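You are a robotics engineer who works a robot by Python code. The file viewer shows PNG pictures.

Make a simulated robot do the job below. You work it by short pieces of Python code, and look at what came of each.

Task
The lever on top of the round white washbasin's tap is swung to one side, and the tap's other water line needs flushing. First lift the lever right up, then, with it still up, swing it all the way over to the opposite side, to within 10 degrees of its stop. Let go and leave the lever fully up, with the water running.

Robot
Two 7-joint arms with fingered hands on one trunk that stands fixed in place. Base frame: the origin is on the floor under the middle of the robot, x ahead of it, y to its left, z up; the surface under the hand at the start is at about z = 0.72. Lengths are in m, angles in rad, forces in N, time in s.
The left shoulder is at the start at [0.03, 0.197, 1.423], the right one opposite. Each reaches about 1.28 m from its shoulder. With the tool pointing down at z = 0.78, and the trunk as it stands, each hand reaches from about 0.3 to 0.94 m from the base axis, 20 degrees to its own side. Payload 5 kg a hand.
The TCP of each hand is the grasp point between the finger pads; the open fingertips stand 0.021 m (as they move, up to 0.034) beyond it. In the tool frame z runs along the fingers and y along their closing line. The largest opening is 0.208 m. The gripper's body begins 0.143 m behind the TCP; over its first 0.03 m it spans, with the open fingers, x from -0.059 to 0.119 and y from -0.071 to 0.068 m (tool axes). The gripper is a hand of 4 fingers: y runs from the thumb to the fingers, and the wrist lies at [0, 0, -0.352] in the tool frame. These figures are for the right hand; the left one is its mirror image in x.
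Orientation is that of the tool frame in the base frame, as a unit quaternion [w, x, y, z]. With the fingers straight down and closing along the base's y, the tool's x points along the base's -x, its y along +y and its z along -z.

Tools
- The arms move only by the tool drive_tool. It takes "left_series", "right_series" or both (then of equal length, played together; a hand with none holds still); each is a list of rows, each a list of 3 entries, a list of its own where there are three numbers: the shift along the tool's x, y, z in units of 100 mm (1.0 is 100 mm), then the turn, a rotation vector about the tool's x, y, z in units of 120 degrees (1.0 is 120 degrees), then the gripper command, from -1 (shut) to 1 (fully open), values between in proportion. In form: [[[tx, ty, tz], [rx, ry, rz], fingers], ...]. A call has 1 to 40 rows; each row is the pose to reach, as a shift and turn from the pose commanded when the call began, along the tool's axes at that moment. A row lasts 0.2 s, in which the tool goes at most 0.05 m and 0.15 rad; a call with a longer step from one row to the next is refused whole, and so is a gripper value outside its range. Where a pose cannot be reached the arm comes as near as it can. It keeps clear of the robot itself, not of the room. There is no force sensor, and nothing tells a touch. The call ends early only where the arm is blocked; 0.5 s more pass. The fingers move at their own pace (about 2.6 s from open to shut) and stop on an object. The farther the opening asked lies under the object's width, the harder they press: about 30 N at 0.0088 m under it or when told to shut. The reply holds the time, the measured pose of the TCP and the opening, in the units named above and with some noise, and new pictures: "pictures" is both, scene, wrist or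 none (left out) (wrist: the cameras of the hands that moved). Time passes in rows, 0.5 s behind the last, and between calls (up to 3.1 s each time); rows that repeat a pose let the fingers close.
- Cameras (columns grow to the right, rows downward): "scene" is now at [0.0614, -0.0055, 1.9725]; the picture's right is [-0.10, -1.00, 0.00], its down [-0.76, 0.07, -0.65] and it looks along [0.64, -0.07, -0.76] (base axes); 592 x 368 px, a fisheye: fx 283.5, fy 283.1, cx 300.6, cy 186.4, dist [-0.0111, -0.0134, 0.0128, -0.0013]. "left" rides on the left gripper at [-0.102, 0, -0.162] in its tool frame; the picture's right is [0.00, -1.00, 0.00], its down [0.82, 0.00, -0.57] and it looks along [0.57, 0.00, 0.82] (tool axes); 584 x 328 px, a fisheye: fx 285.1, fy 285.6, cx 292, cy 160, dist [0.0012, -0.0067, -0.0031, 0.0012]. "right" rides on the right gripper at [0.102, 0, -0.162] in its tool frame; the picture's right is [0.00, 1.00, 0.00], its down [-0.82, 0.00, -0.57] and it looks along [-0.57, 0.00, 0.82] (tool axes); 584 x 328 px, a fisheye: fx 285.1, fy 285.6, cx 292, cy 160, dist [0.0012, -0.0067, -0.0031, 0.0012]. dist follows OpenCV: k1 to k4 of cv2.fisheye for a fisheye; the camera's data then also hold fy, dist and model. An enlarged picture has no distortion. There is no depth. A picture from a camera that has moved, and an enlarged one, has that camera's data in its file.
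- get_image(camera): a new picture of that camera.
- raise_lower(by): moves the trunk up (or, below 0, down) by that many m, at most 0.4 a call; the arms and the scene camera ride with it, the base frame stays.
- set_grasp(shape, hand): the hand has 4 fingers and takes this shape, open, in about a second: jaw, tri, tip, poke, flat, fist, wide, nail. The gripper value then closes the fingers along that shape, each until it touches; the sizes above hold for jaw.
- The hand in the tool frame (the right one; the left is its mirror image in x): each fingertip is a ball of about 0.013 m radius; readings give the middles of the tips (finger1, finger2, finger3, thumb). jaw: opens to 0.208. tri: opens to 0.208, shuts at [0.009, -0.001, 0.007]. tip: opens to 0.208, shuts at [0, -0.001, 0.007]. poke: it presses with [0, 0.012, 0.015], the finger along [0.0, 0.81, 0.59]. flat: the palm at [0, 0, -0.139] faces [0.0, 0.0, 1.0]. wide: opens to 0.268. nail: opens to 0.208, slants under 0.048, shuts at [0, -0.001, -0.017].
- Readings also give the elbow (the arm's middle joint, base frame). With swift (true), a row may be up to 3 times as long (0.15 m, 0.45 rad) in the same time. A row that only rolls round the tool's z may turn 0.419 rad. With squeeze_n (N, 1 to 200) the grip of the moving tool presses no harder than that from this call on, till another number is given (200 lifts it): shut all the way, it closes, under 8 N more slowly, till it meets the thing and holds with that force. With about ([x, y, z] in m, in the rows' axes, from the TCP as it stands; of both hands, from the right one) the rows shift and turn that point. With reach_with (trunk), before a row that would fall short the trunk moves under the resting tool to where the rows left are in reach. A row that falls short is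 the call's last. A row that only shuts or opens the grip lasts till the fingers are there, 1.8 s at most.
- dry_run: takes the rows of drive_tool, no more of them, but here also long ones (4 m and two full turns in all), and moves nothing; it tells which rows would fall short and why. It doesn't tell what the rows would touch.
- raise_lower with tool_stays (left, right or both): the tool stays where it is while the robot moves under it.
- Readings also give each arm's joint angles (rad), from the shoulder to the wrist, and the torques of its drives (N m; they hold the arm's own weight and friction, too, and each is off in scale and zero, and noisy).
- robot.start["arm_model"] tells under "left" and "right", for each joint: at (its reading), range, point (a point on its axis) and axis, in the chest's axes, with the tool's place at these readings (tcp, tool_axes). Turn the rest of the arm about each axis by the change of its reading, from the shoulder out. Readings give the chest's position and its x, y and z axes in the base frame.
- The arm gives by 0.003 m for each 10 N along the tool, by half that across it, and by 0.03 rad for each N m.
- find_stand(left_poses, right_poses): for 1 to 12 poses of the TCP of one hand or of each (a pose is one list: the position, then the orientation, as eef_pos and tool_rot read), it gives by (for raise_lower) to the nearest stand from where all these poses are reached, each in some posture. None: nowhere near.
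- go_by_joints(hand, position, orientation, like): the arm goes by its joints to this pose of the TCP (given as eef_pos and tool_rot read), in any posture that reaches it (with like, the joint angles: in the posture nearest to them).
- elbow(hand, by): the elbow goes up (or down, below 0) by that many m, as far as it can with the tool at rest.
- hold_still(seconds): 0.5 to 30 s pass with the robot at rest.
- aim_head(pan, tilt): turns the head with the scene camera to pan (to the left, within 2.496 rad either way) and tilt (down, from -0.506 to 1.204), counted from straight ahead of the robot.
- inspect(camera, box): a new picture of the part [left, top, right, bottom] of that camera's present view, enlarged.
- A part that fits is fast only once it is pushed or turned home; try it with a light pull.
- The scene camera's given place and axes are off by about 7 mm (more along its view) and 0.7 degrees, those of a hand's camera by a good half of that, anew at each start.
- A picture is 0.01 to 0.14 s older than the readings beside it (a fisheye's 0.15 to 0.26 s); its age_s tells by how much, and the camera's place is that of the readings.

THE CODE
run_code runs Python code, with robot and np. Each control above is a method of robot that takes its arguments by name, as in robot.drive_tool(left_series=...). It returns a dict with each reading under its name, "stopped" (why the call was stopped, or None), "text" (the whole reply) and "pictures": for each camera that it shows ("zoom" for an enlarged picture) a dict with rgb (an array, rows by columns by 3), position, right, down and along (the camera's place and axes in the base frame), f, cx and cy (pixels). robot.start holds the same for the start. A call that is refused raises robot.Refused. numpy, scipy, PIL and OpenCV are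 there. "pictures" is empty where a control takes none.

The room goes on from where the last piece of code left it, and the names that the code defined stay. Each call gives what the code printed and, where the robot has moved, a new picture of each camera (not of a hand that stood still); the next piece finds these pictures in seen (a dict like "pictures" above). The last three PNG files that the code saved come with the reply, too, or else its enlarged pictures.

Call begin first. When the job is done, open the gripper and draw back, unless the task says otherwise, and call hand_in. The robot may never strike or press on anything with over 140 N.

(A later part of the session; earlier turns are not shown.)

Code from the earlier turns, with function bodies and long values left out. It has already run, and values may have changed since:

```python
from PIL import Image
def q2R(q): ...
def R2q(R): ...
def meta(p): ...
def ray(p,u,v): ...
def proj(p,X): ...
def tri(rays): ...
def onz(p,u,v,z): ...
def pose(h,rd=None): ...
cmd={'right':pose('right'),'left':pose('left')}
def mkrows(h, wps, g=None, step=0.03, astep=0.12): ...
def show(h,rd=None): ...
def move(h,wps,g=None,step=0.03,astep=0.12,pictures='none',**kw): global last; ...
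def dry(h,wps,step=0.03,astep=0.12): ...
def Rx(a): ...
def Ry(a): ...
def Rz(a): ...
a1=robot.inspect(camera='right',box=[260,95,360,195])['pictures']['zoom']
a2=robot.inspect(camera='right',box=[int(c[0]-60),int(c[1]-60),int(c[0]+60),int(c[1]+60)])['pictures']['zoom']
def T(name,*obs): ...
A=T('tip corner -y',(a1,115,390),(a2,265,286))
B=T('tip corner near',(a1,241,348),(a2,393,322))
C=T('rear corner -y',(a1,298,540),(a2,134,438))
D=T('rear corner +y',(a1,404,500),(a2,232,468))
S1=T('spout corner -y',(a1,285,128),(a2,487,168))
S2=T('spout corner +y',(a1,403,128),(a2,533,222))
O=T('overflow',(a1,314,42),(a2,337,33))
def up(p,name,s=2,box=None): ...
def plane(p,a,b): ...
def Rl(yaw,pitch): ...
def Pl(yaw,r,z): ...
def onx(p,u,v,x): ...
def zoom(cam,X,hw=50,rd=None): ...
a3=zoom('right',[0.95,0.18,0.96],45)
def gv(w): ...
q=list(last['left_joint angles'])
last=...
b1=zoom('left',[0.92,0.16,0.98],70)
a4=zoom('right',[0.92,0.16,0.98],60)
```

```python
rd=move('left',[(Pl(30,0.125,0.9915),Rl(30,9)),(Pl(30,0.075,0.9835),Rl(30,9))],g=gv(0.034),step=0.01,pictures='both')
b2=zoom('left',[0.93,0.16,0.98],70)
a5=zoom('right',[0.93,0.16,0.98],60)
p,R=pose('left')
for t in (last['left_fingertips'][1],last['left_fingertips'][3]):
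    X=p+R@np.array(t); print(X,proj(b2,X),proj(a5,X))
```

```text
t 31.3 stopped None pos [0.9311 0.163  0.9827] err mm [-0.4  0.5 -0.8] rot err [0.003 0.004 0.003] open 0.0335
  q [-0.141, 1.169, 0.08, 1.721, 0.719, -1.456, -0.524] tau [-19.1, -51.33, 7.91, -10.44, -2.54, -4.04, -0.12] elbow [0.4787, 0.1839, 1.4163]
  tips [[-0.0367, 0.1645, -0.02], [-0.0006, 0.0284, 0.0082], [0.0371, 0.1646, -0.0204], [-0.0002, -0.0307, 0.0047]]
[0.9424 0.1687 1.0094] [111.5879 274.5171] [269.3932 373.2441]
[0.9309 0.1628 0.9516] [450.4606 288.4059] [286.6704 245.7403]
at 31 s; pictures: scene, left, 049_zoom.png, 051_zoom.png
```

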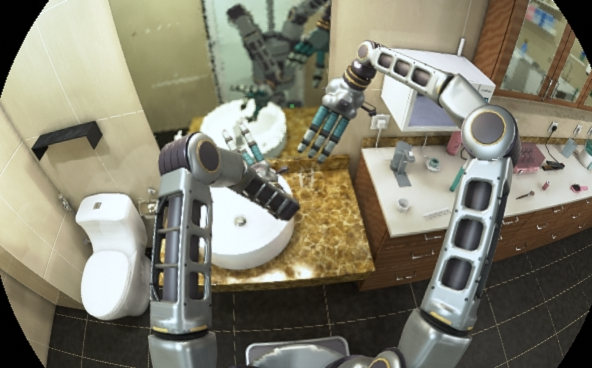

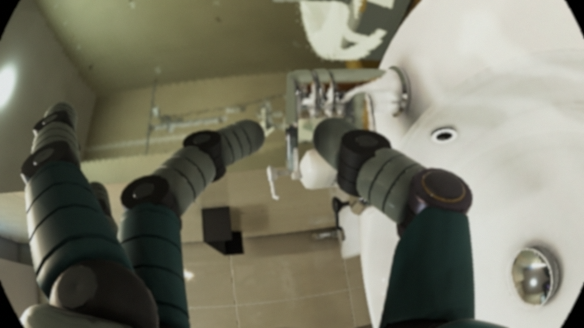

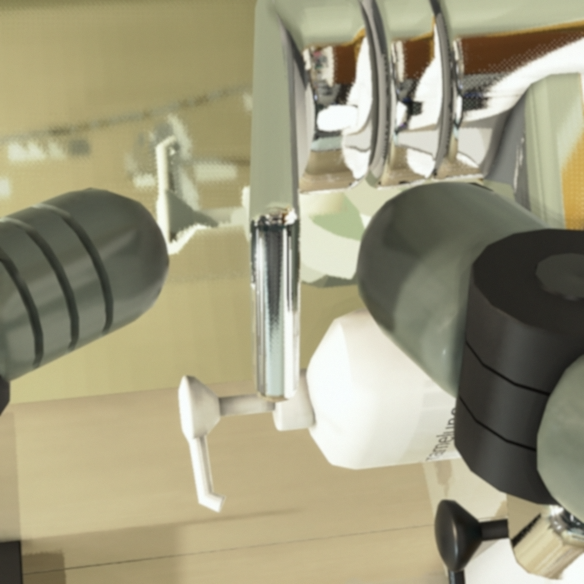

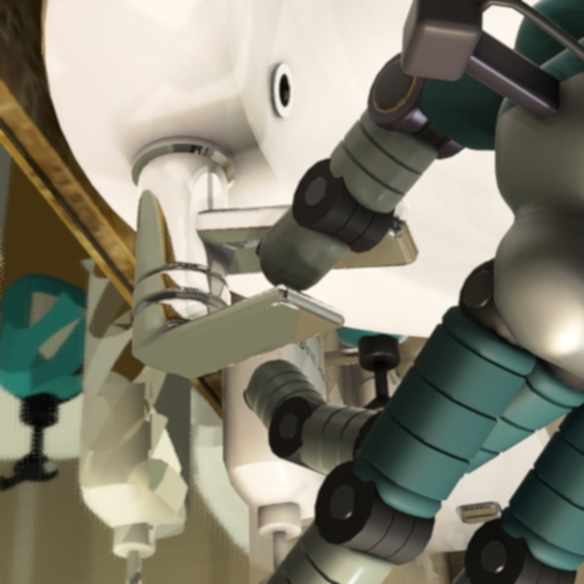

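```python
p0=cmd['left'][0]-np.array([0,0,0.001]); R0=cmd['left'][1]
rd=move('left',[(p0,R0)]*6,g=-1,squeeze_n=12)
H=np.array([0.9965,0.2,0.96])
def lev(lift,yaw,dp=0):
    # pose of the TCP for a lever lift and yaw
    M=Rz(yaw)@Ry(lift)@Rz(-30)
    return H+M@(p0-H), M@R0
b3=zoom('left',[0.93,0.16,0.98],70)
rd=move('left',[lev(a,30) for a in (2,4,6,8,10,12,12)],pictures='both')
b4=zoom('left',[0.94,0.17,0.99],70)
a6=zoom('right',[0.95,0.18,0.98],45)
```

```text
t 33.0 stopped None pos [0.9326 0.1618 0.9817] err mm [ 1.1 -0.7 -0.8] rot err [0.002 0.003 0.004] open 0.0038
  q [-0.141, 1.171, 0.08, 1.719, 0.719, -1.454, -0.522] tau [-18.36, -49.16, 8.49, -9.03, -2.42, -4.55, -0.02] elbow [0.4812, 0.1835, 1.4171]
  tips [[-0.0367, 0.1565, -0.0134], [-0.0004, 0.0138, 0.0077], [0.0367, 0.1573, -0.014], [0.0001, -0.0171, 0.0057]]
t 34.8 stopped None pos [0.9378 0.166  0.9957] err mm [ 0.8  0.3 -1.9] rot err [ 0.001 -0.002  0.003] open 0.0038
  q [-0.096, 1.037, 0.164, 1.74, 0.853, -1.246, -0.681] tau [-20.87, -52.06, 9.79, -12.56, -2.78, -4.28, -0.32] elbow [0.4608, 0.2223, 1.4644]
  tips [[-0.0368, 0.125, 0.0059], [-0.0004, 0.0138, 0.0077], [0.0369, 0.1252, 0.0059], [0.0002, -0.0181, 0.0044]]
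at 35 s; pictures: scene, left, 055_zoom.png, 058_zoom.png, 060_zoom.png
```

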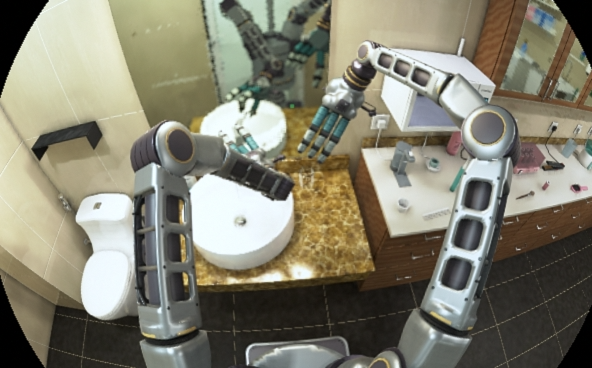

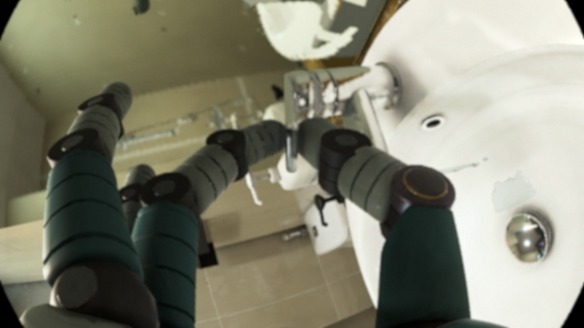

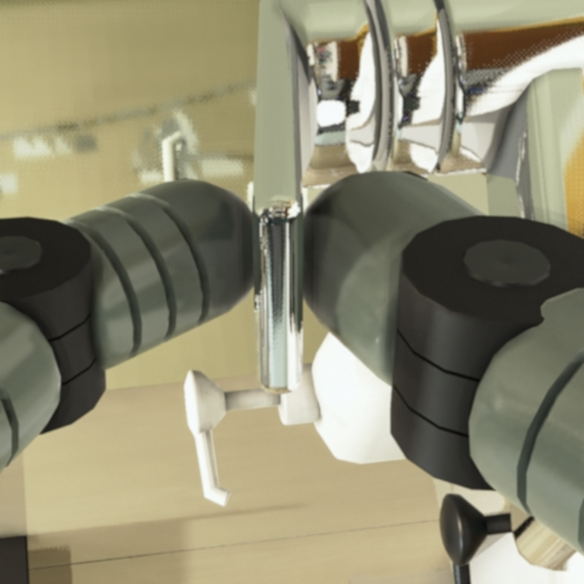

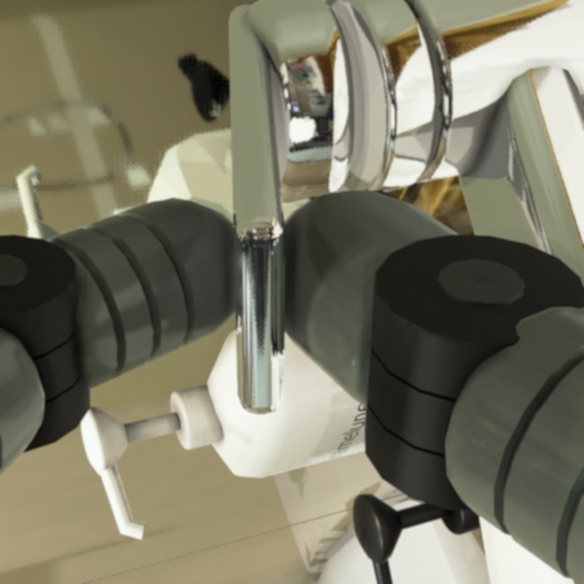

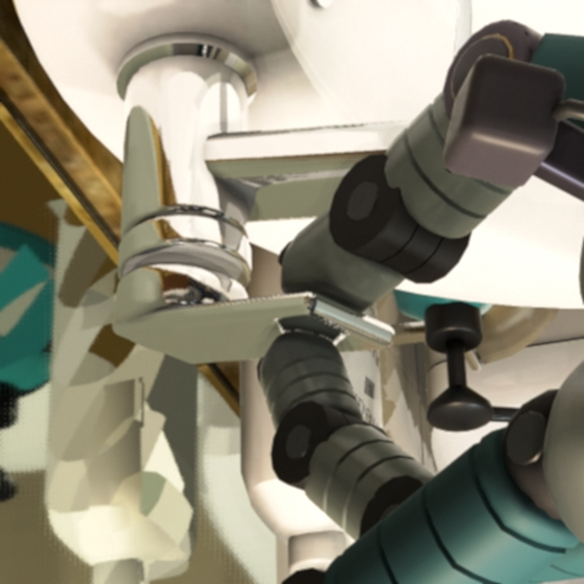

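```python
def lag():
    p,R=pose('left'); ft=np.array(last['left_fingertips']); m=p+R@((ft[1]+ft[3])/2)
    d=m-H
    print('   pinch',m,'elev',round(np.degrees(np.arctan2(d[2],np.hypot(d[0],d[1]))),1),'yaw',round(np.degrees(np.arctan2(-d[1],-d[0])),1),'rad',round(np.linalg.norm(d),4),'tool err',(cmd['left'][1].T@(p-cmd['left'][0])*1000).round(1))
lag()
for a in (16,20,23):
    rd=move('left',[lev(a-2,30),lev(a,30),lev(a,30)]); lag()
b5=zoom('left',[0.95,0.175,1.0],70)
a7=zoom('right',[0.95,0.18,0.98],45)
```

```text
pinch [0.9421 0.1684 0.9915] elev 26.6 yaw 30.2 rad 0.0704 tool err [-0.1 -1.5  1.5]
t 38.9 stopped None pos [0.9406 0.1674 1.0018] err mm [ 1.2  0.3 -0.5] rot err [-0.     0.002  0.   ] open 0.0036
  q [-0.082, 0.998, 0.187, 1.728, 0.922, -1.173, -0.75] tau [-19.24, -50.13, 10.74, -10.71, -2.79, -3.39, -0.15] elbow [0.4519, 0.2322, 1.479]
  tips [[-0.0368, 0.125, 0.0059], [-0.0004, 0.0138, 0.0077], [0.0369, 0.1252, 0.0059], [0.0002, -0.0181, 0.0044]]
   pinch [0.9446 0.1696 0.9973] elev 31.8 yaw 30.4 rad 0.0708 tool err [-0.3  0.   1.3]
t 39.7 stopped None pos [0.943  0.1693 1.0054] err mm [ 0.9  0.7 -1.4] rot err [0.004 0.001 0.002] open 0.0037
  q [-0.072, 0.969, 0.206, 1.709, 0.997, -1.108, -0.834] tau [-18.35, -51.06, 10.75, -12.45, -3.14, -3.48, -0.03] elbow [0.4486, 0.2423, 1.4875]
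  tips [[-0.0368, 0.125, 0.0059], [-0.0004, 0.0138, 0.0077], [0.0369, 0.1252, 0.0059], [0.0002, -0.0181, 0.0044]]
   pinch [0.9467 0.1714 1.0006] elev 35.3 yaw 29.9 rad 0.0703 tool err [ 0.2 -0.7  1.6]
t 40.3 stopped None pos [0.9443 0.1716 1.0085] err mm [-0.   1.7 -1.5] rot err [0.001 0.    0.   ] open 0.0037
  q [-0.059, 0.946, 0.223, 1.689, 1.059, -1.059, -0.897] tau [-21.14, -50.55, 11.17, -12.66, -3.03, -2.7, 0.19] elbow [0.4413, 0.248, 1.4966]
  tips [[-0.0368, 0.125, 0.0059], [-0.0004, 0.0138, 0.0077], [0.0369, 0.1252, 0.0059], [0.0002, -0.0181, 0.0044]]
   pinch [0.9478 0.1735 1.0035] elev 38.1 yaw 28.5 rad 0.0704 tool err [ 1.5 -0.8  1.5]
at 41 s; pictures: scene, left, 066_zoom.png, 068_zoom.png
```

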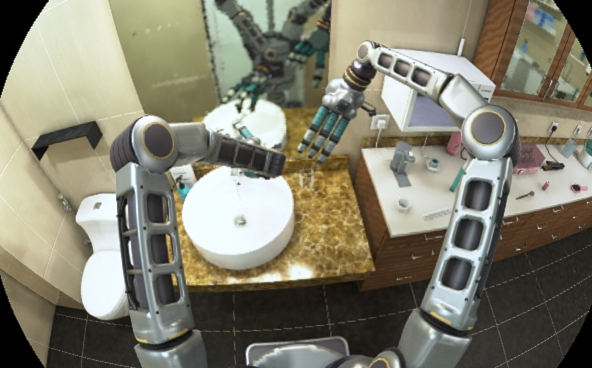

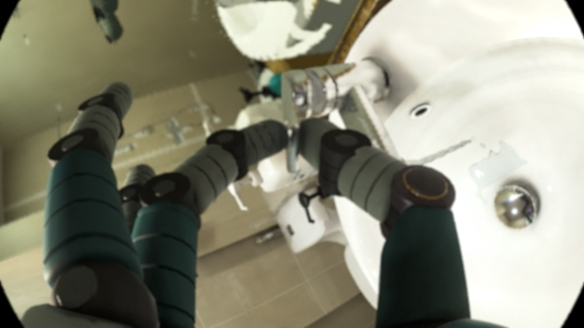

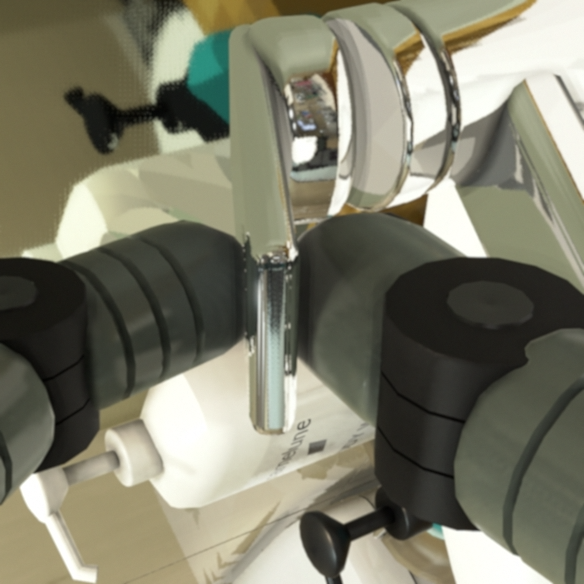

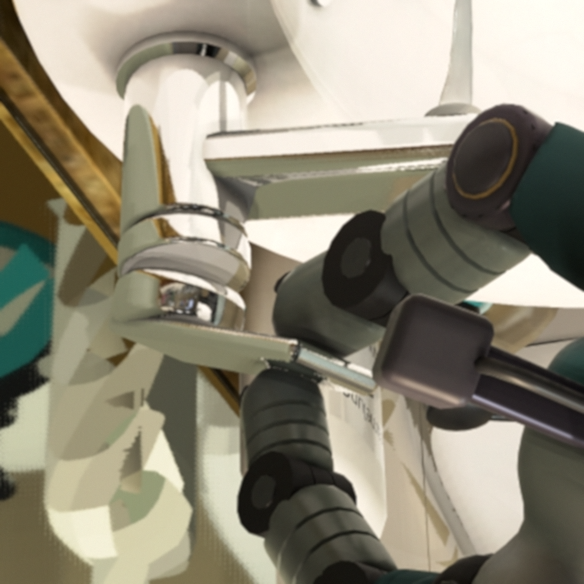

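```python
ims=[a7['rgb']]
for a in (26,29):
    rd=move('left',[lev(a-1.5,30),lev(a,30),lev(a,30),lev(a,30)]); lag()
    a8=zoom('right',[0.95,0.18,0.98],45); ims.append(a8['rgb'])
b6=zoom('left',[0.95,0.175,1.0],70)
Image.fromarray(np.hstack([im[180:480,80:440] for im in ims])).resize((1620,450),Image.LANCZOS).save('cmp.png')
Image.fromarray(b6['rgb']).save('b6.png')
```

```text
t 44.6 stopped None pos [0.9485 0.1713 1.0123] err mm [ 1.8  0.1 -0.8] rot err [0.006 0.002 0.004] open 0.0037
  q [-0.051, 0.93, 0.237, 1.658, 1.136, -1.019, -0.983] tau [-20.42, -49.93, 12.08, -14.46, -3.39, -2.15, -0.21] elbow [0.4379, 0.2537, 1.5006]
  tips [[-0.0368, 0.125, 0.0059], [-0.0004, 0.0138, 0.0077], [0.0369, 0.1252, 0.0059], [0.0002, -0.0181, 0.0044]]
   pinch [0.9518 0.1731 1.0071] elev 42.0 yaw 31.0 rad 0.0703 tool err [-0.9  0.3  1.8]
t 46.0 stopped None pos [0.9497 0.1711 1.0152] err mm [ 0.6 -1.6 -0.8] rot err [ 0.006 -0.002 -0.003] open 0.0037
  q [-0.037, 0.915, 0.253, 1.637, 1.201, -0.979, -1.054] tau [-21.14, -52.66, 12.69, -14.55, -3.32, -2.39, -0.1] elbow [0.4332, 0.2606, 1.5058]
  tips [[-0.0368, 0.125, 0.0059], [-0.0004, 0.0138, 0.0077], [0.0369, 0.1252, 0.0059], [-0.0002, -0.0173, 0.0056]]
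   pinch [0.9535 0.1729 1.0097] elev 44.4 yaw 32.2 rad 0.0711 tool err [-1.6 -0.8  0.3]
at 46 s; pictures: scene, left, cmp.png, b6.png
```

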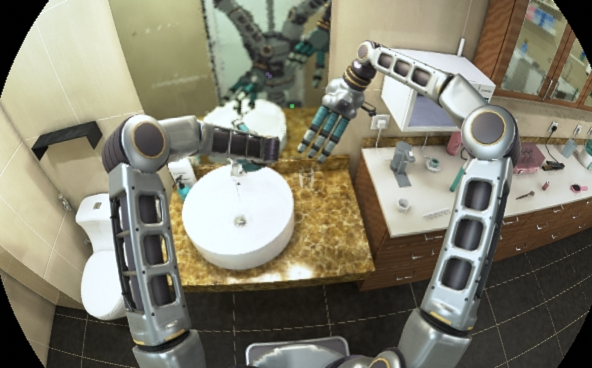

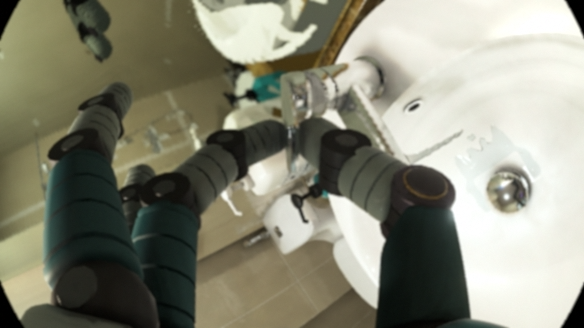

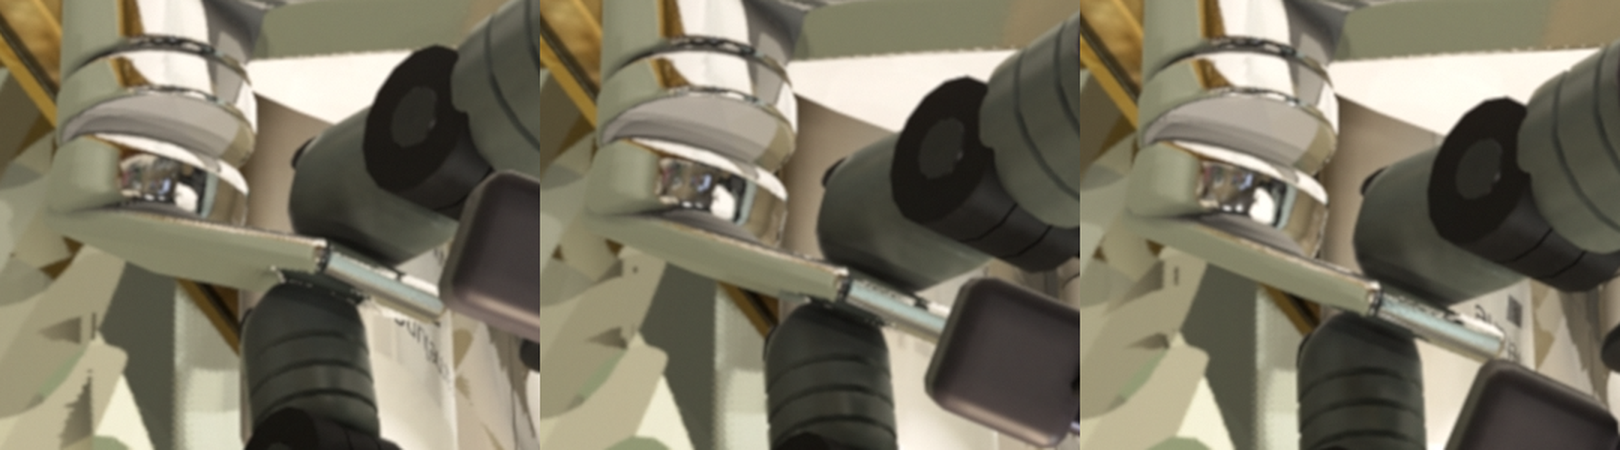

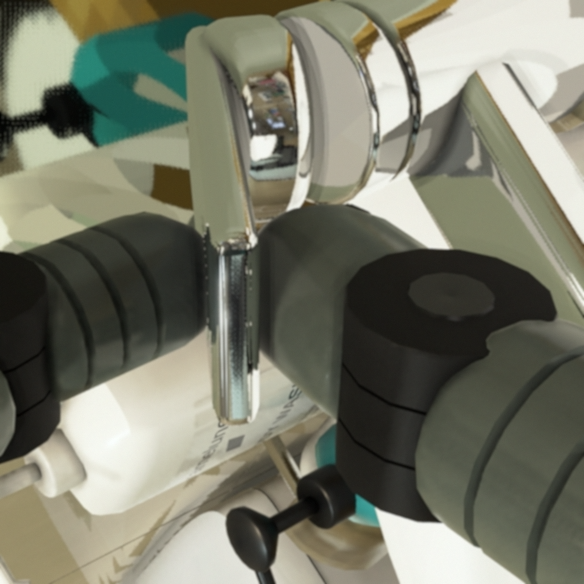

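```python
ims=[a8['rgb']]
for a in (32,35):
    rd=move('left',[lev(a-1.5,30),lev(a,30),lev(a,30),lev(a,30)]); lag()
    a9=zoom('right',[0.95,0.18,0.98],45); ims.append(a9['rgb'])
b7=zoom('left',[0.95,0.175,1.0],70)
Image.fromarray(np.hstack([im[180:480,80:440] for im in ims])).resize((1620,450),Image.LANCZOS).save('cmp.png')
Image.fromarray(b7['rgb']).save('b7.png')
```

```text
t 50.1 stopped None pos [0.953  0.1738 1.0165] err mm [ 1.3 -0.4 -2.3] rot err [ 0.    -0.001 -0.003] open 0.0041
  q [-0.021, 0.904, 0.272, 1.602, 1.288, -0.946, -1.147] tau [-20.39, -55.72, 11.68, -18.25, -4.23, -2.47, -0.1] elbow [0.4314, 0.269, 1.5089]
  tips [[-0.0368, 0.125, 0.0059], [-0.0001, 0.0119, 0.0078], [0.0369, 0.1252, 0.0059], [-0.0001, -0.0192, 0.0059]]
   pinch [0.9555 0.1751 1.0093] elev 45.7 yaw 31.3 rad 0.0688 tool err [-0.9 -1.2  2.2]
t 51.2 stopped None pos [0.9546 0.1731 1.018 ] err mm [ 0.1 -2.6 -3.4] rot err [ 0.     0.    -0.004] open 0.0041
  q [-0.007, 0.899, 0.291, 1.567, 1.375, -0.927, -1.243] tau [-20.97, -59.61, 11.72, -20.56, -5.49, -2.24, -0.12] elbow [0.4324, 0.276, 1.5125]
  tips [[-0.0368, 0.125, 0.0059], [0.0002, 0.0106, 0.0068], [0.0369, 0.1252, 0.0059], [-0.0001, -0.0195, 0.0058]]
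   pinch [0.9558 0.1739 1.0104] elev 46.2 yaw 32.7 rad 0.0699 tool err [-2.3 -3.3  1.5]
at 51 s; pictures: scene, left, cmp.png, b7.png
```

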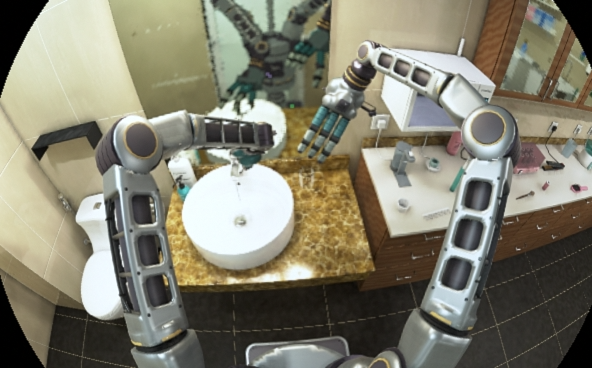

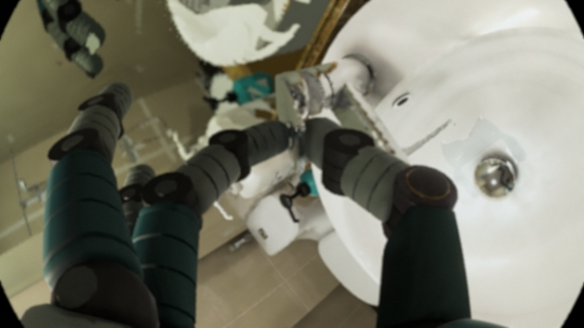

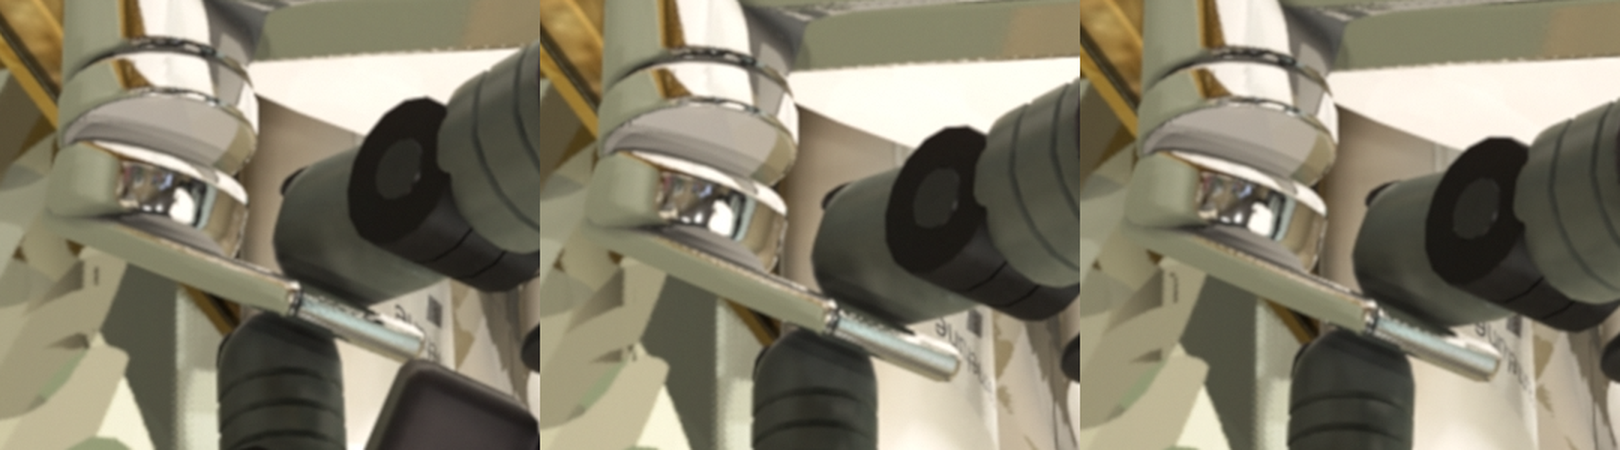

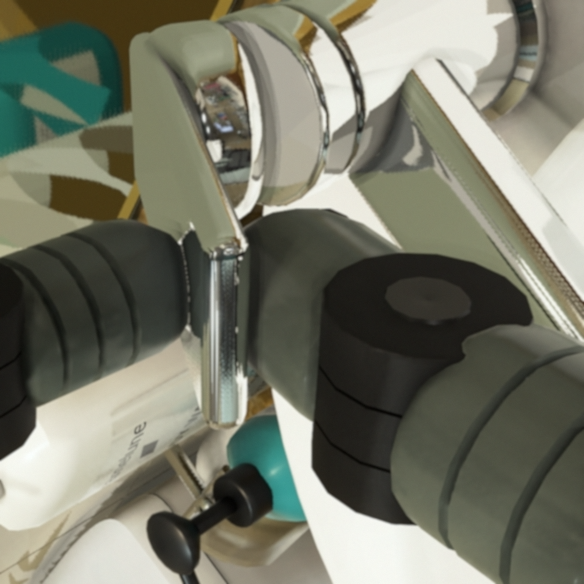

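```python
rd=move('left',[lev(32,30),lev(32,30)]); lag()
T('soap pump',(a4,360,415),(b1,425,570))
T('wash pump',(a4,258,583),(b1,195,470))
T('wash neck',(a4,255,525),(b1,280,470))
def axis_from(obs):
    A_=[];b_=[]
    for p,u,v in obs:
        o,d=ray(p,u,v); n=np.array([-d[1],d[0]]);n/=np.linalg.norm(n);A_.append(n);b_.append(n@o[:2])
    A_=np.array(A_);b_=np.array(b_);x=np.linalg.lstsq(A_,b_,rcond=None)[0];return x,(A_@x-b_)*1000
print(axis_from([(a1,318.7,330),(a2,212,181),(a3,187,135),(b1,372,149+13)]))
dry('left',[lev(32,y) for y in range(25,-65,-5)])
```

```text
t 55.1 stopped None pos [0.952  0.1733 1.0184] err mm [ 0.3 -0.9 -0.4] rot err [ 0.003  0.001 -0.004] open 0.0024
  q [-0.023, 0.901, 0.269, 1.606, 1.288, -0.944, -1.148] tau [-20.03, -57.1, 10.55, -16.32, -4.17, -2.93, -0.02] elbow [0.4332, 0.2662, 1.5112]
  tips [[-0.0368, 0.125, 0.0059], [-0.0001, 0.0106, 0.0083], [0.0369, 0.1252, 0.0059], [-0.0001, -0.0195, 0.0058]]
   pinch [0.9541 0.1744 1.0104] elev 45.5 yaw 31.1 rad 0.0706 tool err [-0.9 -0.5  0.1]
soap pump [0.96   0.4653 0.8786] [10. 10.]
wash pump [1.0325 0.4695 0.9851] [7.1 7.1]
wash neck [1.0388 0.4904 0.9372] [6.9 6.9]
(array([0.9966, 0.2007]), array([-0.8533,  0.0591, -1.5933,  2.0666]))
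every row is in reach
left fingertips at the last pose, as now bent (base frame): [[0.982, 0.151, 1.109], [0.977, 0.233, 1.022], [1.046, 0.188, 1.109], [0.966, 0.252, 0.999]]
at 55 s; pictures: scene, left
```

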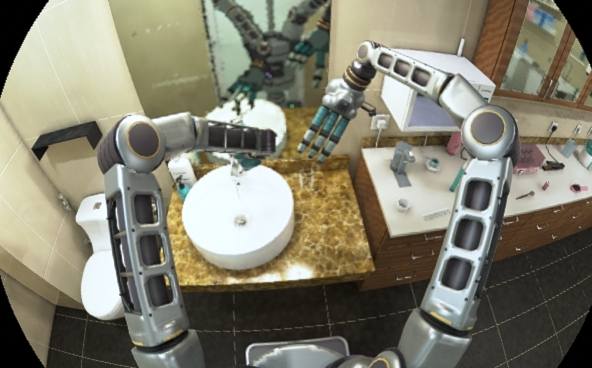

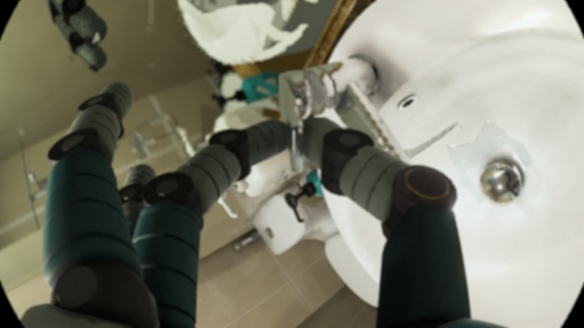

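```python
rd=move('left',[lev(32,y) for y in (28,26,23,20,17,15,15)]); lag()
rd=move('left',[lev(32,y) for y in (13,10,7,4,2,0,0)],pictures='both'); lag()
b8=zoom('left',[0.95,0.2,1.0],70)
a10=zoom('right',[0.95,0.18,0.98],45)
```

```text
t 59.9 stopped None pos [0.947  0.1861 1.0173] err mm [ 0.4 -0.5 -1.5] rot err [ 0.001 -0.001 -0.003] open 0.0019
  q [0.082, 0.801, 0.264, 1.745, 1.079, -0.707, -1.18] tau [-19.11, -51.82, 14.44, -14.55, -3.11, -2.37, 0.06] elbow [0.4027, 0.3218, 1.5309]
  tips [[-0.0368, 0.125, 0.0059], [-0.0001, 0.0106, 0.0083], [0.0369, 0.1252, 0.0059], [0.0001, -0.0198, 0.0061]]
   pinch [0.9493 0.1867 1.0091] elev 45.1 yaw 15.7 rad 0.0694 tool err [-0.6 -1.   1.2]
t 61.6 stopped None pos [0.9448 0.1989 1.0178] err mm [-0.  -1.1 -1. ] rot err [ 0.004 -0.001  0.   ] open 0.0014
  q [0.22, 0.738, 0.29, 1.794, 0.864, -0.456, -1.246] tau [-20.97, -52.02, 16.59, -13.23, -1.68, -2.07, -0.2] elbow [0.3764, 0.3693, 1.5367]
  tips [[-0.0368, 0.125, 0.0059], [0.0007, 0.012, 0.009], [0.0369, 0.1252, 0.0059], [0.0001, -0.0198, 0.0061]]
   pinch [0.9479 0.1993 1.0099] elev 45.8 yaw 0.8 rad 0.0696 tool err [-1.1 -0.8  0.7]
at 62 s; pictures: scene, left, 094_zoom.png, 096_zoom.png
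```

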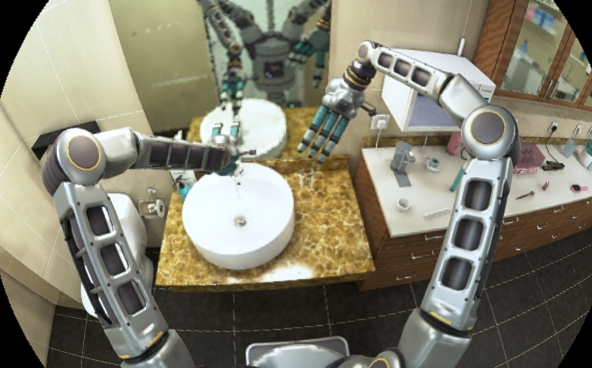

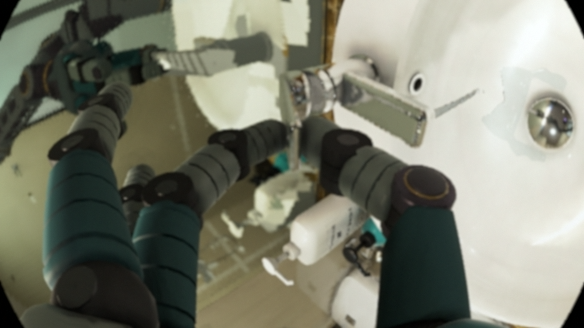

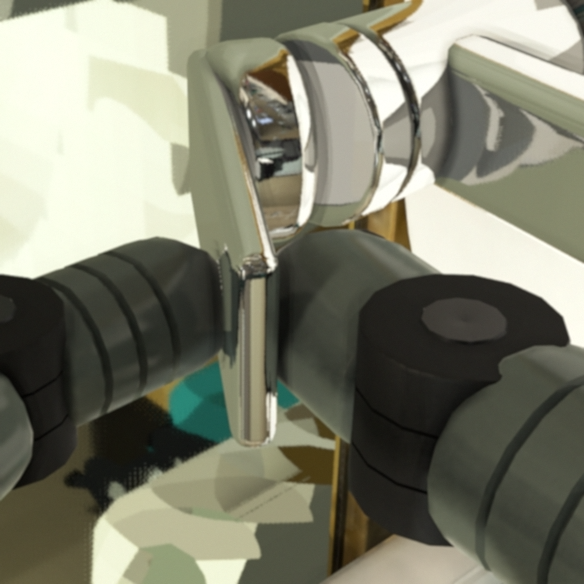

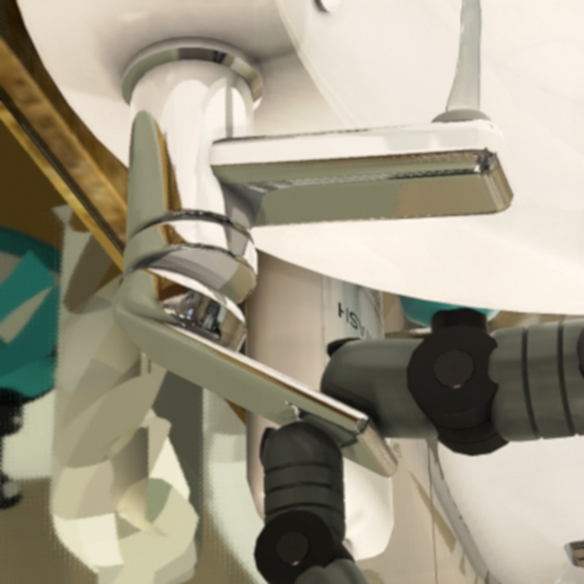

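```python
def both():
    l=robot.inspect(camera='left',box=[230,55,370,195])['pictures']['zoom']
    r=robot.inspect(camera='right',box=RB)['pictures']['zoom']
    return l,r
c=proj(robot.get_image(camera='right')['pictures']['right'],[0.97,0.21,0.98]); RB=[int(c[0]-40),int(c[1]-40),int(c[0]+40),int(c[1]+40)]
def sheet(L,name='cmp.png'):
    Image.fromarray(np.vstack([np.hstack([x[0]['rgb'] for x in L]),np.hstack([x[1]['rgb'] for x in L])])).save(name)
L=[]
rd=move('left',[lev(32,y) for y in (-2,-5,-8,-11,-14,-17,-20,-23,-25,-25)]); lag(); L.append(both())
for y in (-30,-35):
    rd=move('left',[lev(32,y+3),lev(32,y+1),lev(32,y),lev(32,y)]); lag(); L.append(both())
sheet(L)
```

```text
t 67.1 stopped None pos [0.9505 0.2222 1.0169] err mm [ 0.8  0.4 -1.9] rot err [ 0.003  0.003 -0.003] open 0.0013
  q [0.408, 0.737, 0.311, 1.649, 0.606, 0.07, -1.424] tau [-17.88, -52.97, 16.44, -14.42, 0.38, -1.05, -0.33] elbow [0.361, 0.4296, 1.5167]
  tips [[-0.0368, 0.125, 0.0059], [0.0007, 0.012, 0.009], [0.0369, 0.1252, 0.0059], [0.0001, -0.0198, 0.0061]]
   pinch [0.9535 0.2213 1.009 ] elev 45.6 yaw -26.3 rad 0.0686 tool err [ 0.7 -1.1  1.7]
t 68.2 stopped None pos [0.953  0.2266 1.0171] err mm [ 1.3  0.8 -1.7] rot err [-0.001  0.005 -0.006] open 0.0013
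  q [0.426, 0.754, 0.304, 1.587, 0.565, 0.19, -1.457] tau [-19.62, -51.84, 15.68, -14.3, 1.04, -1.09, -0.18] elbow [0.3637, 0.4352, 1.5086]
  tips [[-0.0368, 0.125, 0.0059], [0.0007, 0.012, 0.009], [0.0369, 0.1252, 0.0059], [0.0002, -0.0178, 0.0069]]
   pinch [0.9567 0.2249 1.0097] elev 46.6 yaw -32.1 rad 0.0683 tool err [ 1.3 -0.8  1.7]
t 69.2 stopped None pos [0.9551 0.2299 1.0177] err mm [ 0.9  0.3 -1.1] rot err [-0.004  0.003 -0.002] open 0.0013
  q [0.445, 0.777, 0.305, 1.52, 0.529, 0.302, -1.492] tau [-18.85, -54.09, 17.75, -15.12, 1.45, -0.68, -0.32] elbow [0.3632, 0.4415, 1.4925]
  tips [[-0.0368, 0.125, 0.0059], [0.0002, 0.0131, 0.0087], [0.0369, 0.1252, 0.0059], [0.0002, -0.0178, 0.0069]]
   pinch [0.9587 0.2275 1.0108] elev 47.4 yaw -36.1 rad 0.069 tool err [ 0.7 -0.4  1.2]
at 69 s; pictures: scene, left, cmp.png
```

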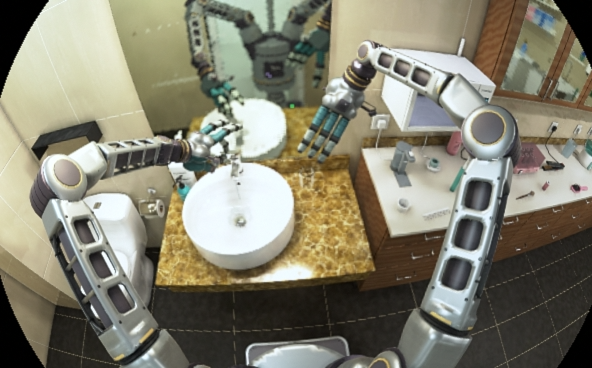

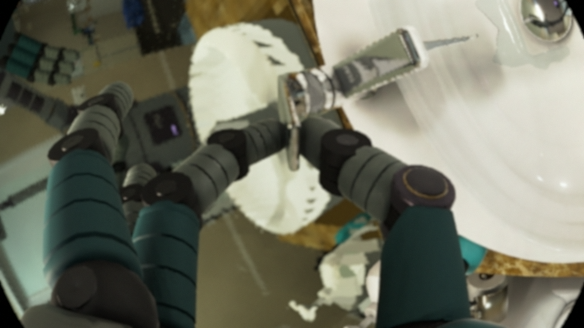

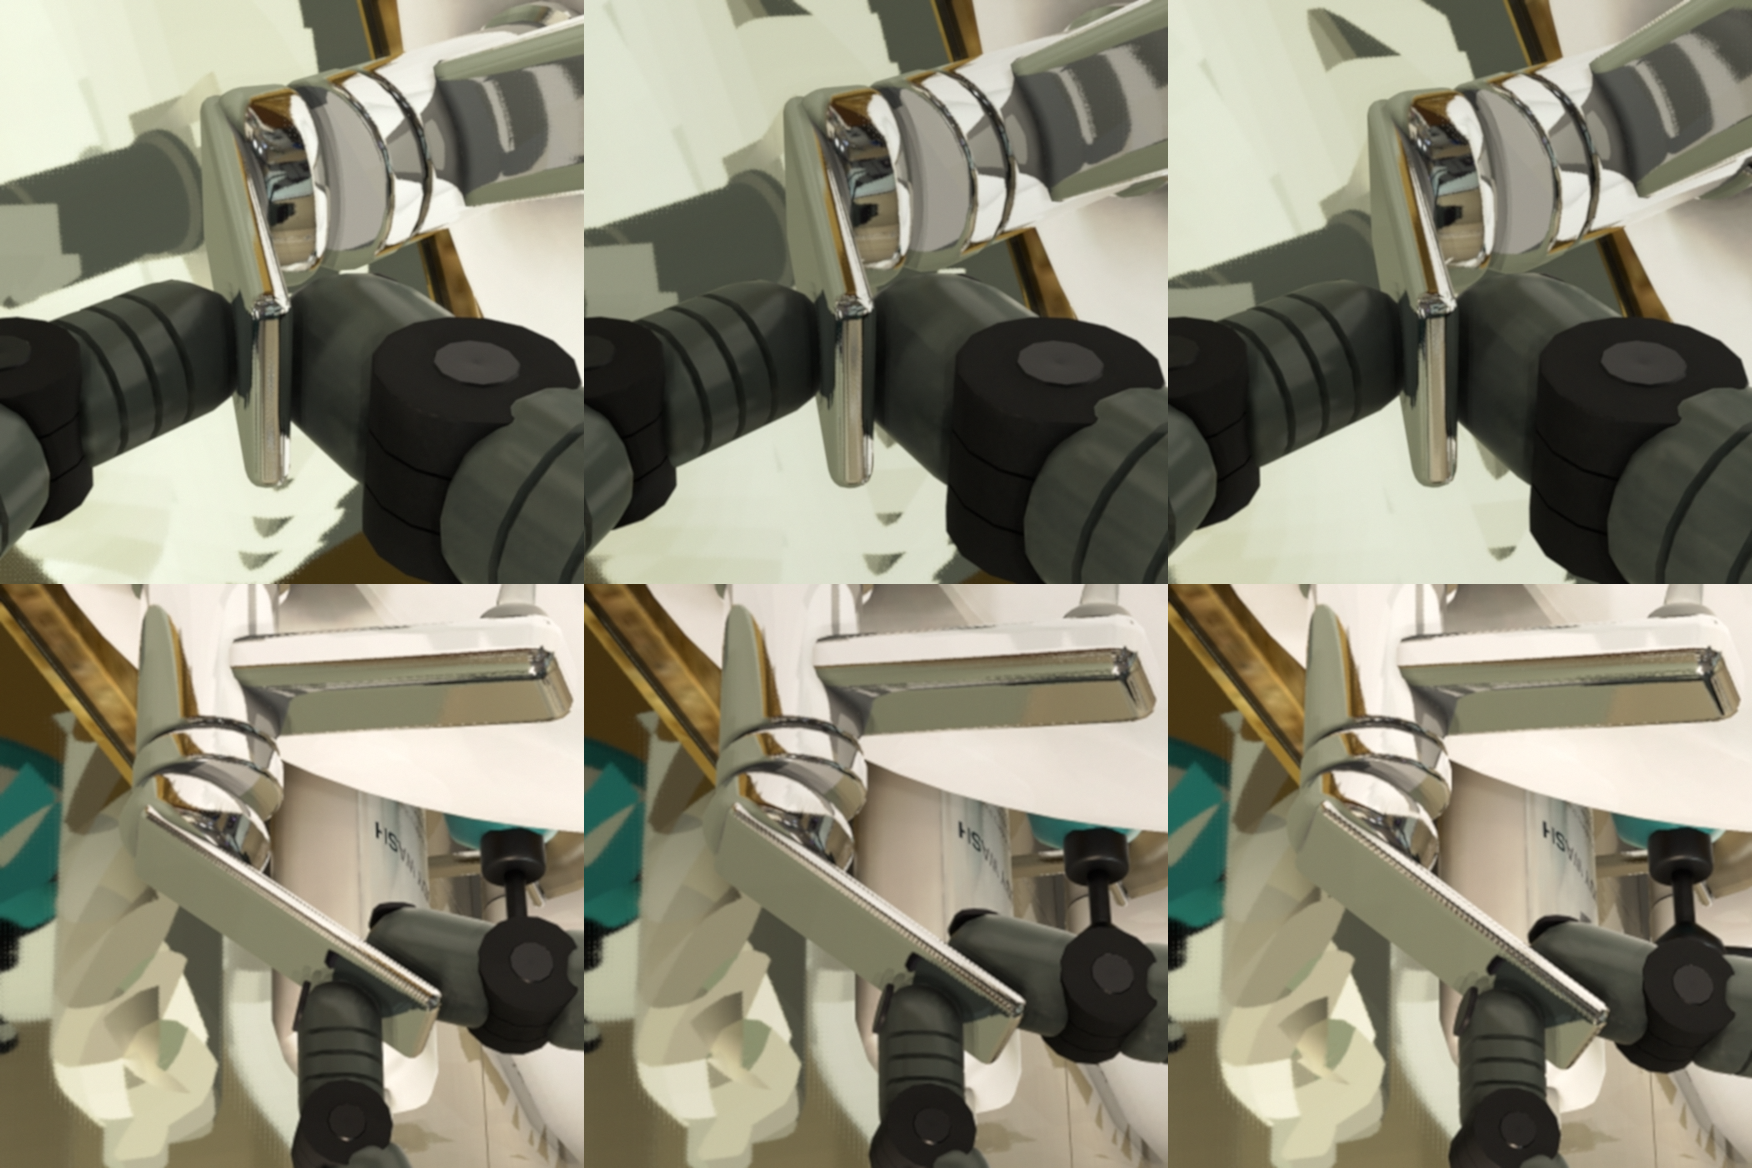

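```python
L=[]
for y in (-40,-45,-49):
    rd=move('left',[lev(32,y+3),lev(32,y+1),lev(32,y),lev(32,y)]); lag(); L.append(both())
sheet(L)
```

```text
t 73.3 stopped None pos [0.9576 0.233  1.0183] err mm [ 0.7 -0.2 -0.5] rot err [-0.004  0.002  0.002] open 0.0014
  q [0.456, 0.805, 0.3, 1.447, 0.494, 0.415, -1.52] tau [-17.11, -55.35, 16.16, -16.53, 1.86, -0.44, 0.24] elbow [0.3733, 0.445, 1.4837]
  tips [[-0.0368, 0.125, 0.0059], [0.0002, 0.0131, 0.0087], [0.0369, 0.1252, 0.0059], [0.0002, -0.0178, 0.0069]]
   pinch [0.961  0.2303 1.0114] elev 47.8 yaw -40.6 rad 0.0694 tool err [0.3 0.  0.8]
t 74.3 stopped None pos [0.9608 0.2377 1.017 ] err mm [ 0.8  1.2 -1.8] rot err [ 0.001  0.006 -0.003] open 0.0014
  q [0.445, 0.84, 0.269, 1.351, 0.478, 0.548, -1.564] tau [-17.69, -56.59, 16.08, -14.94, 2.35, -0.38, -0.04] elbow [0.3797, 0.4424, 1.4754]
  tips [[-0.0368, 0.125, 0.0059], [0.0002, 0.0131, 0.0087], [0.0369, 0.1252, 0.0059], [0.0002, -0.0178, 0.0069]]
   pinch [0.964  0.2348 1.0101] elev 46.5 yaw -46.9 rad 0.0691 tool err [ 1.4 -1.5  1. ]
t 75.3 stopped None pos [0.9624 0.2379 1.0169] err mm [-0.2 -1.1 -1.9] rot err [-0.006  0.002 -0.003] open 0.0018
  q [0.452, 0.871, 0.272, 1.278, 0.454, 0.644, -1.59] tau [-18.02, -61.8, 15.74, -18.2, 3.23, -1.62, 0.0] elbow [0.3876, 0.4415, 1.4592]
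  tips [[-0.0368, 0.125, 0.0059], [0.0002, 0.0131, 0.0087], [0.0369, 0.1252, 0.0059], [0.0002, -0.0178, 0.0069]]
   pinch [0.9654 0.2347 1.01  ] elev 47.0 yaw -48.1 rad 0.0684 tool err [-0.9 -1.   1.8]
at 75 s; pictures: scene, left, cmp.png
```

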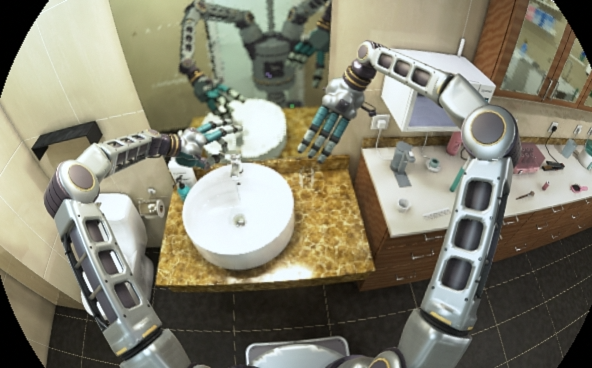

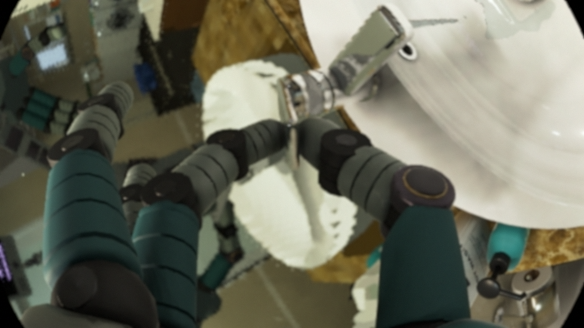

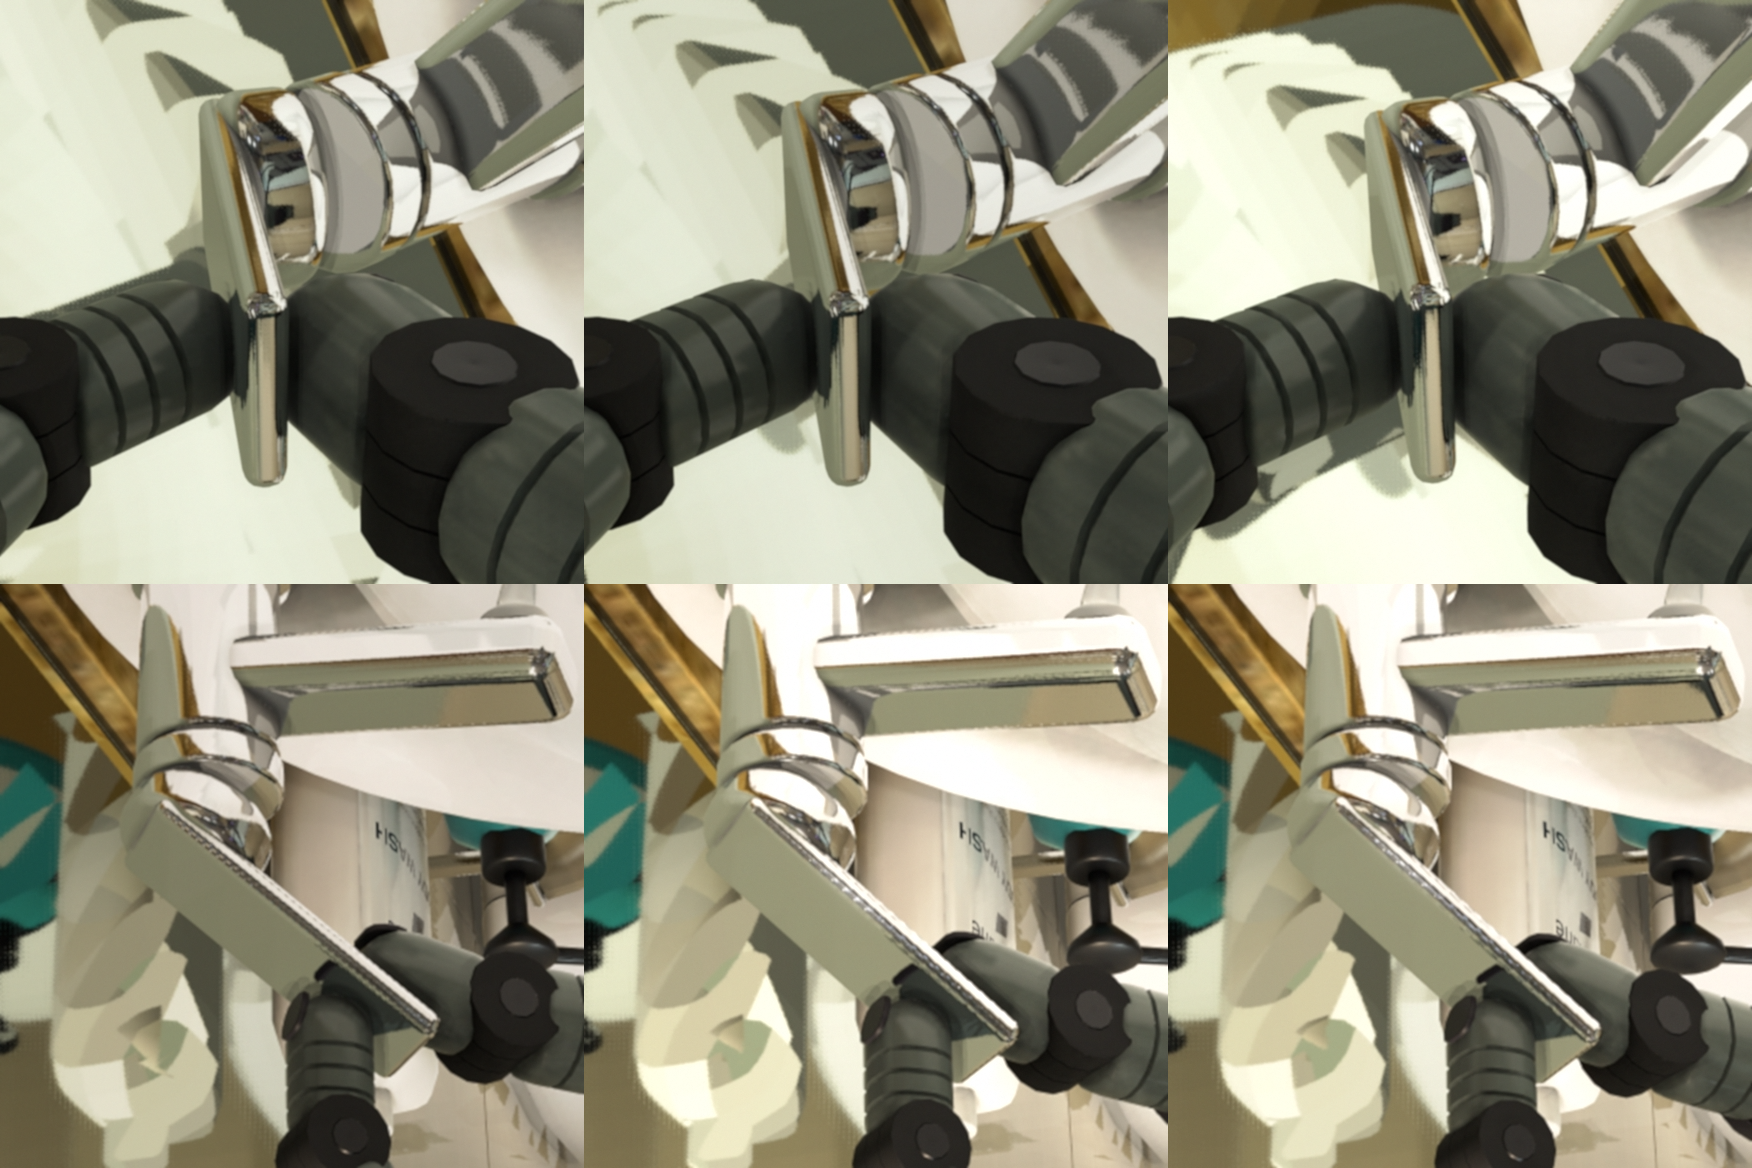

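```python
L=[L[-1]]
rd=move('left',[lev(32,-51),lev(32,-53),lev(32,-53)]); lag(); L.append(both())
rd=move('left',[lev(32,-51),lev(32,-49),lev(32,-49)]); lag(); L.append(both())
sheet(L)
```

```text
t 79.2 stopped None pos [0.962  0.2385 1.017 ] err mm [-3.4 -2.8 -1.8] rot err [ 0.     0.004 -0.006] open 0.0038
  q [0.445, 0.906, 0.264, 1.192, 0.421, 0.744, -1.604] tau [-16.25, -60.0, 13.82, -18.75, 3.02, -2.72, -0.11] elbow [0.3981, 0.4404, 1.4465]
  tips [[-0.0368, 0.125, 0.0059], [0.0, 0.0137, 0.0083], [0.0369, 0.1252, 0.0059], [0.0005, -0.0184, 0.005]]
   pinch [0.9643 0.2359 1.0109] elev 46.5 yaw -48.0 rad 0.0701 tool err [-4.4 -1.3  1.3]
t 80.1 stopped None pos [0.9615 0.2382 1.0171] err mm [-1.1 -0.8 -1.7] rot err [-0.    -0.001 -0.004] open 0.0041
  q [0.452, 0.869, 0.274, 1.281, 0.45, 0.635, -1.592] tau [-17.85, -56.5, 15.54, -16.0, 2.79, -0.53, -0.32] elbow [0.3896, 0.4423, 1.457]
  tips [[-0.0368, 0.125, 0.0059], [0.0, 0.0137, 0.0083], [0.0369, 0.1252, 0.0059], [0.0005, -0.0184, 0.005]]
   pinch [0.964  0.2357 1.011 ] elev 46.5 yaw -47.7 rad 0.0702 tool err [-1.4 -1.4  1. ]
at 80 s; pictures: scene, cmp.png
```

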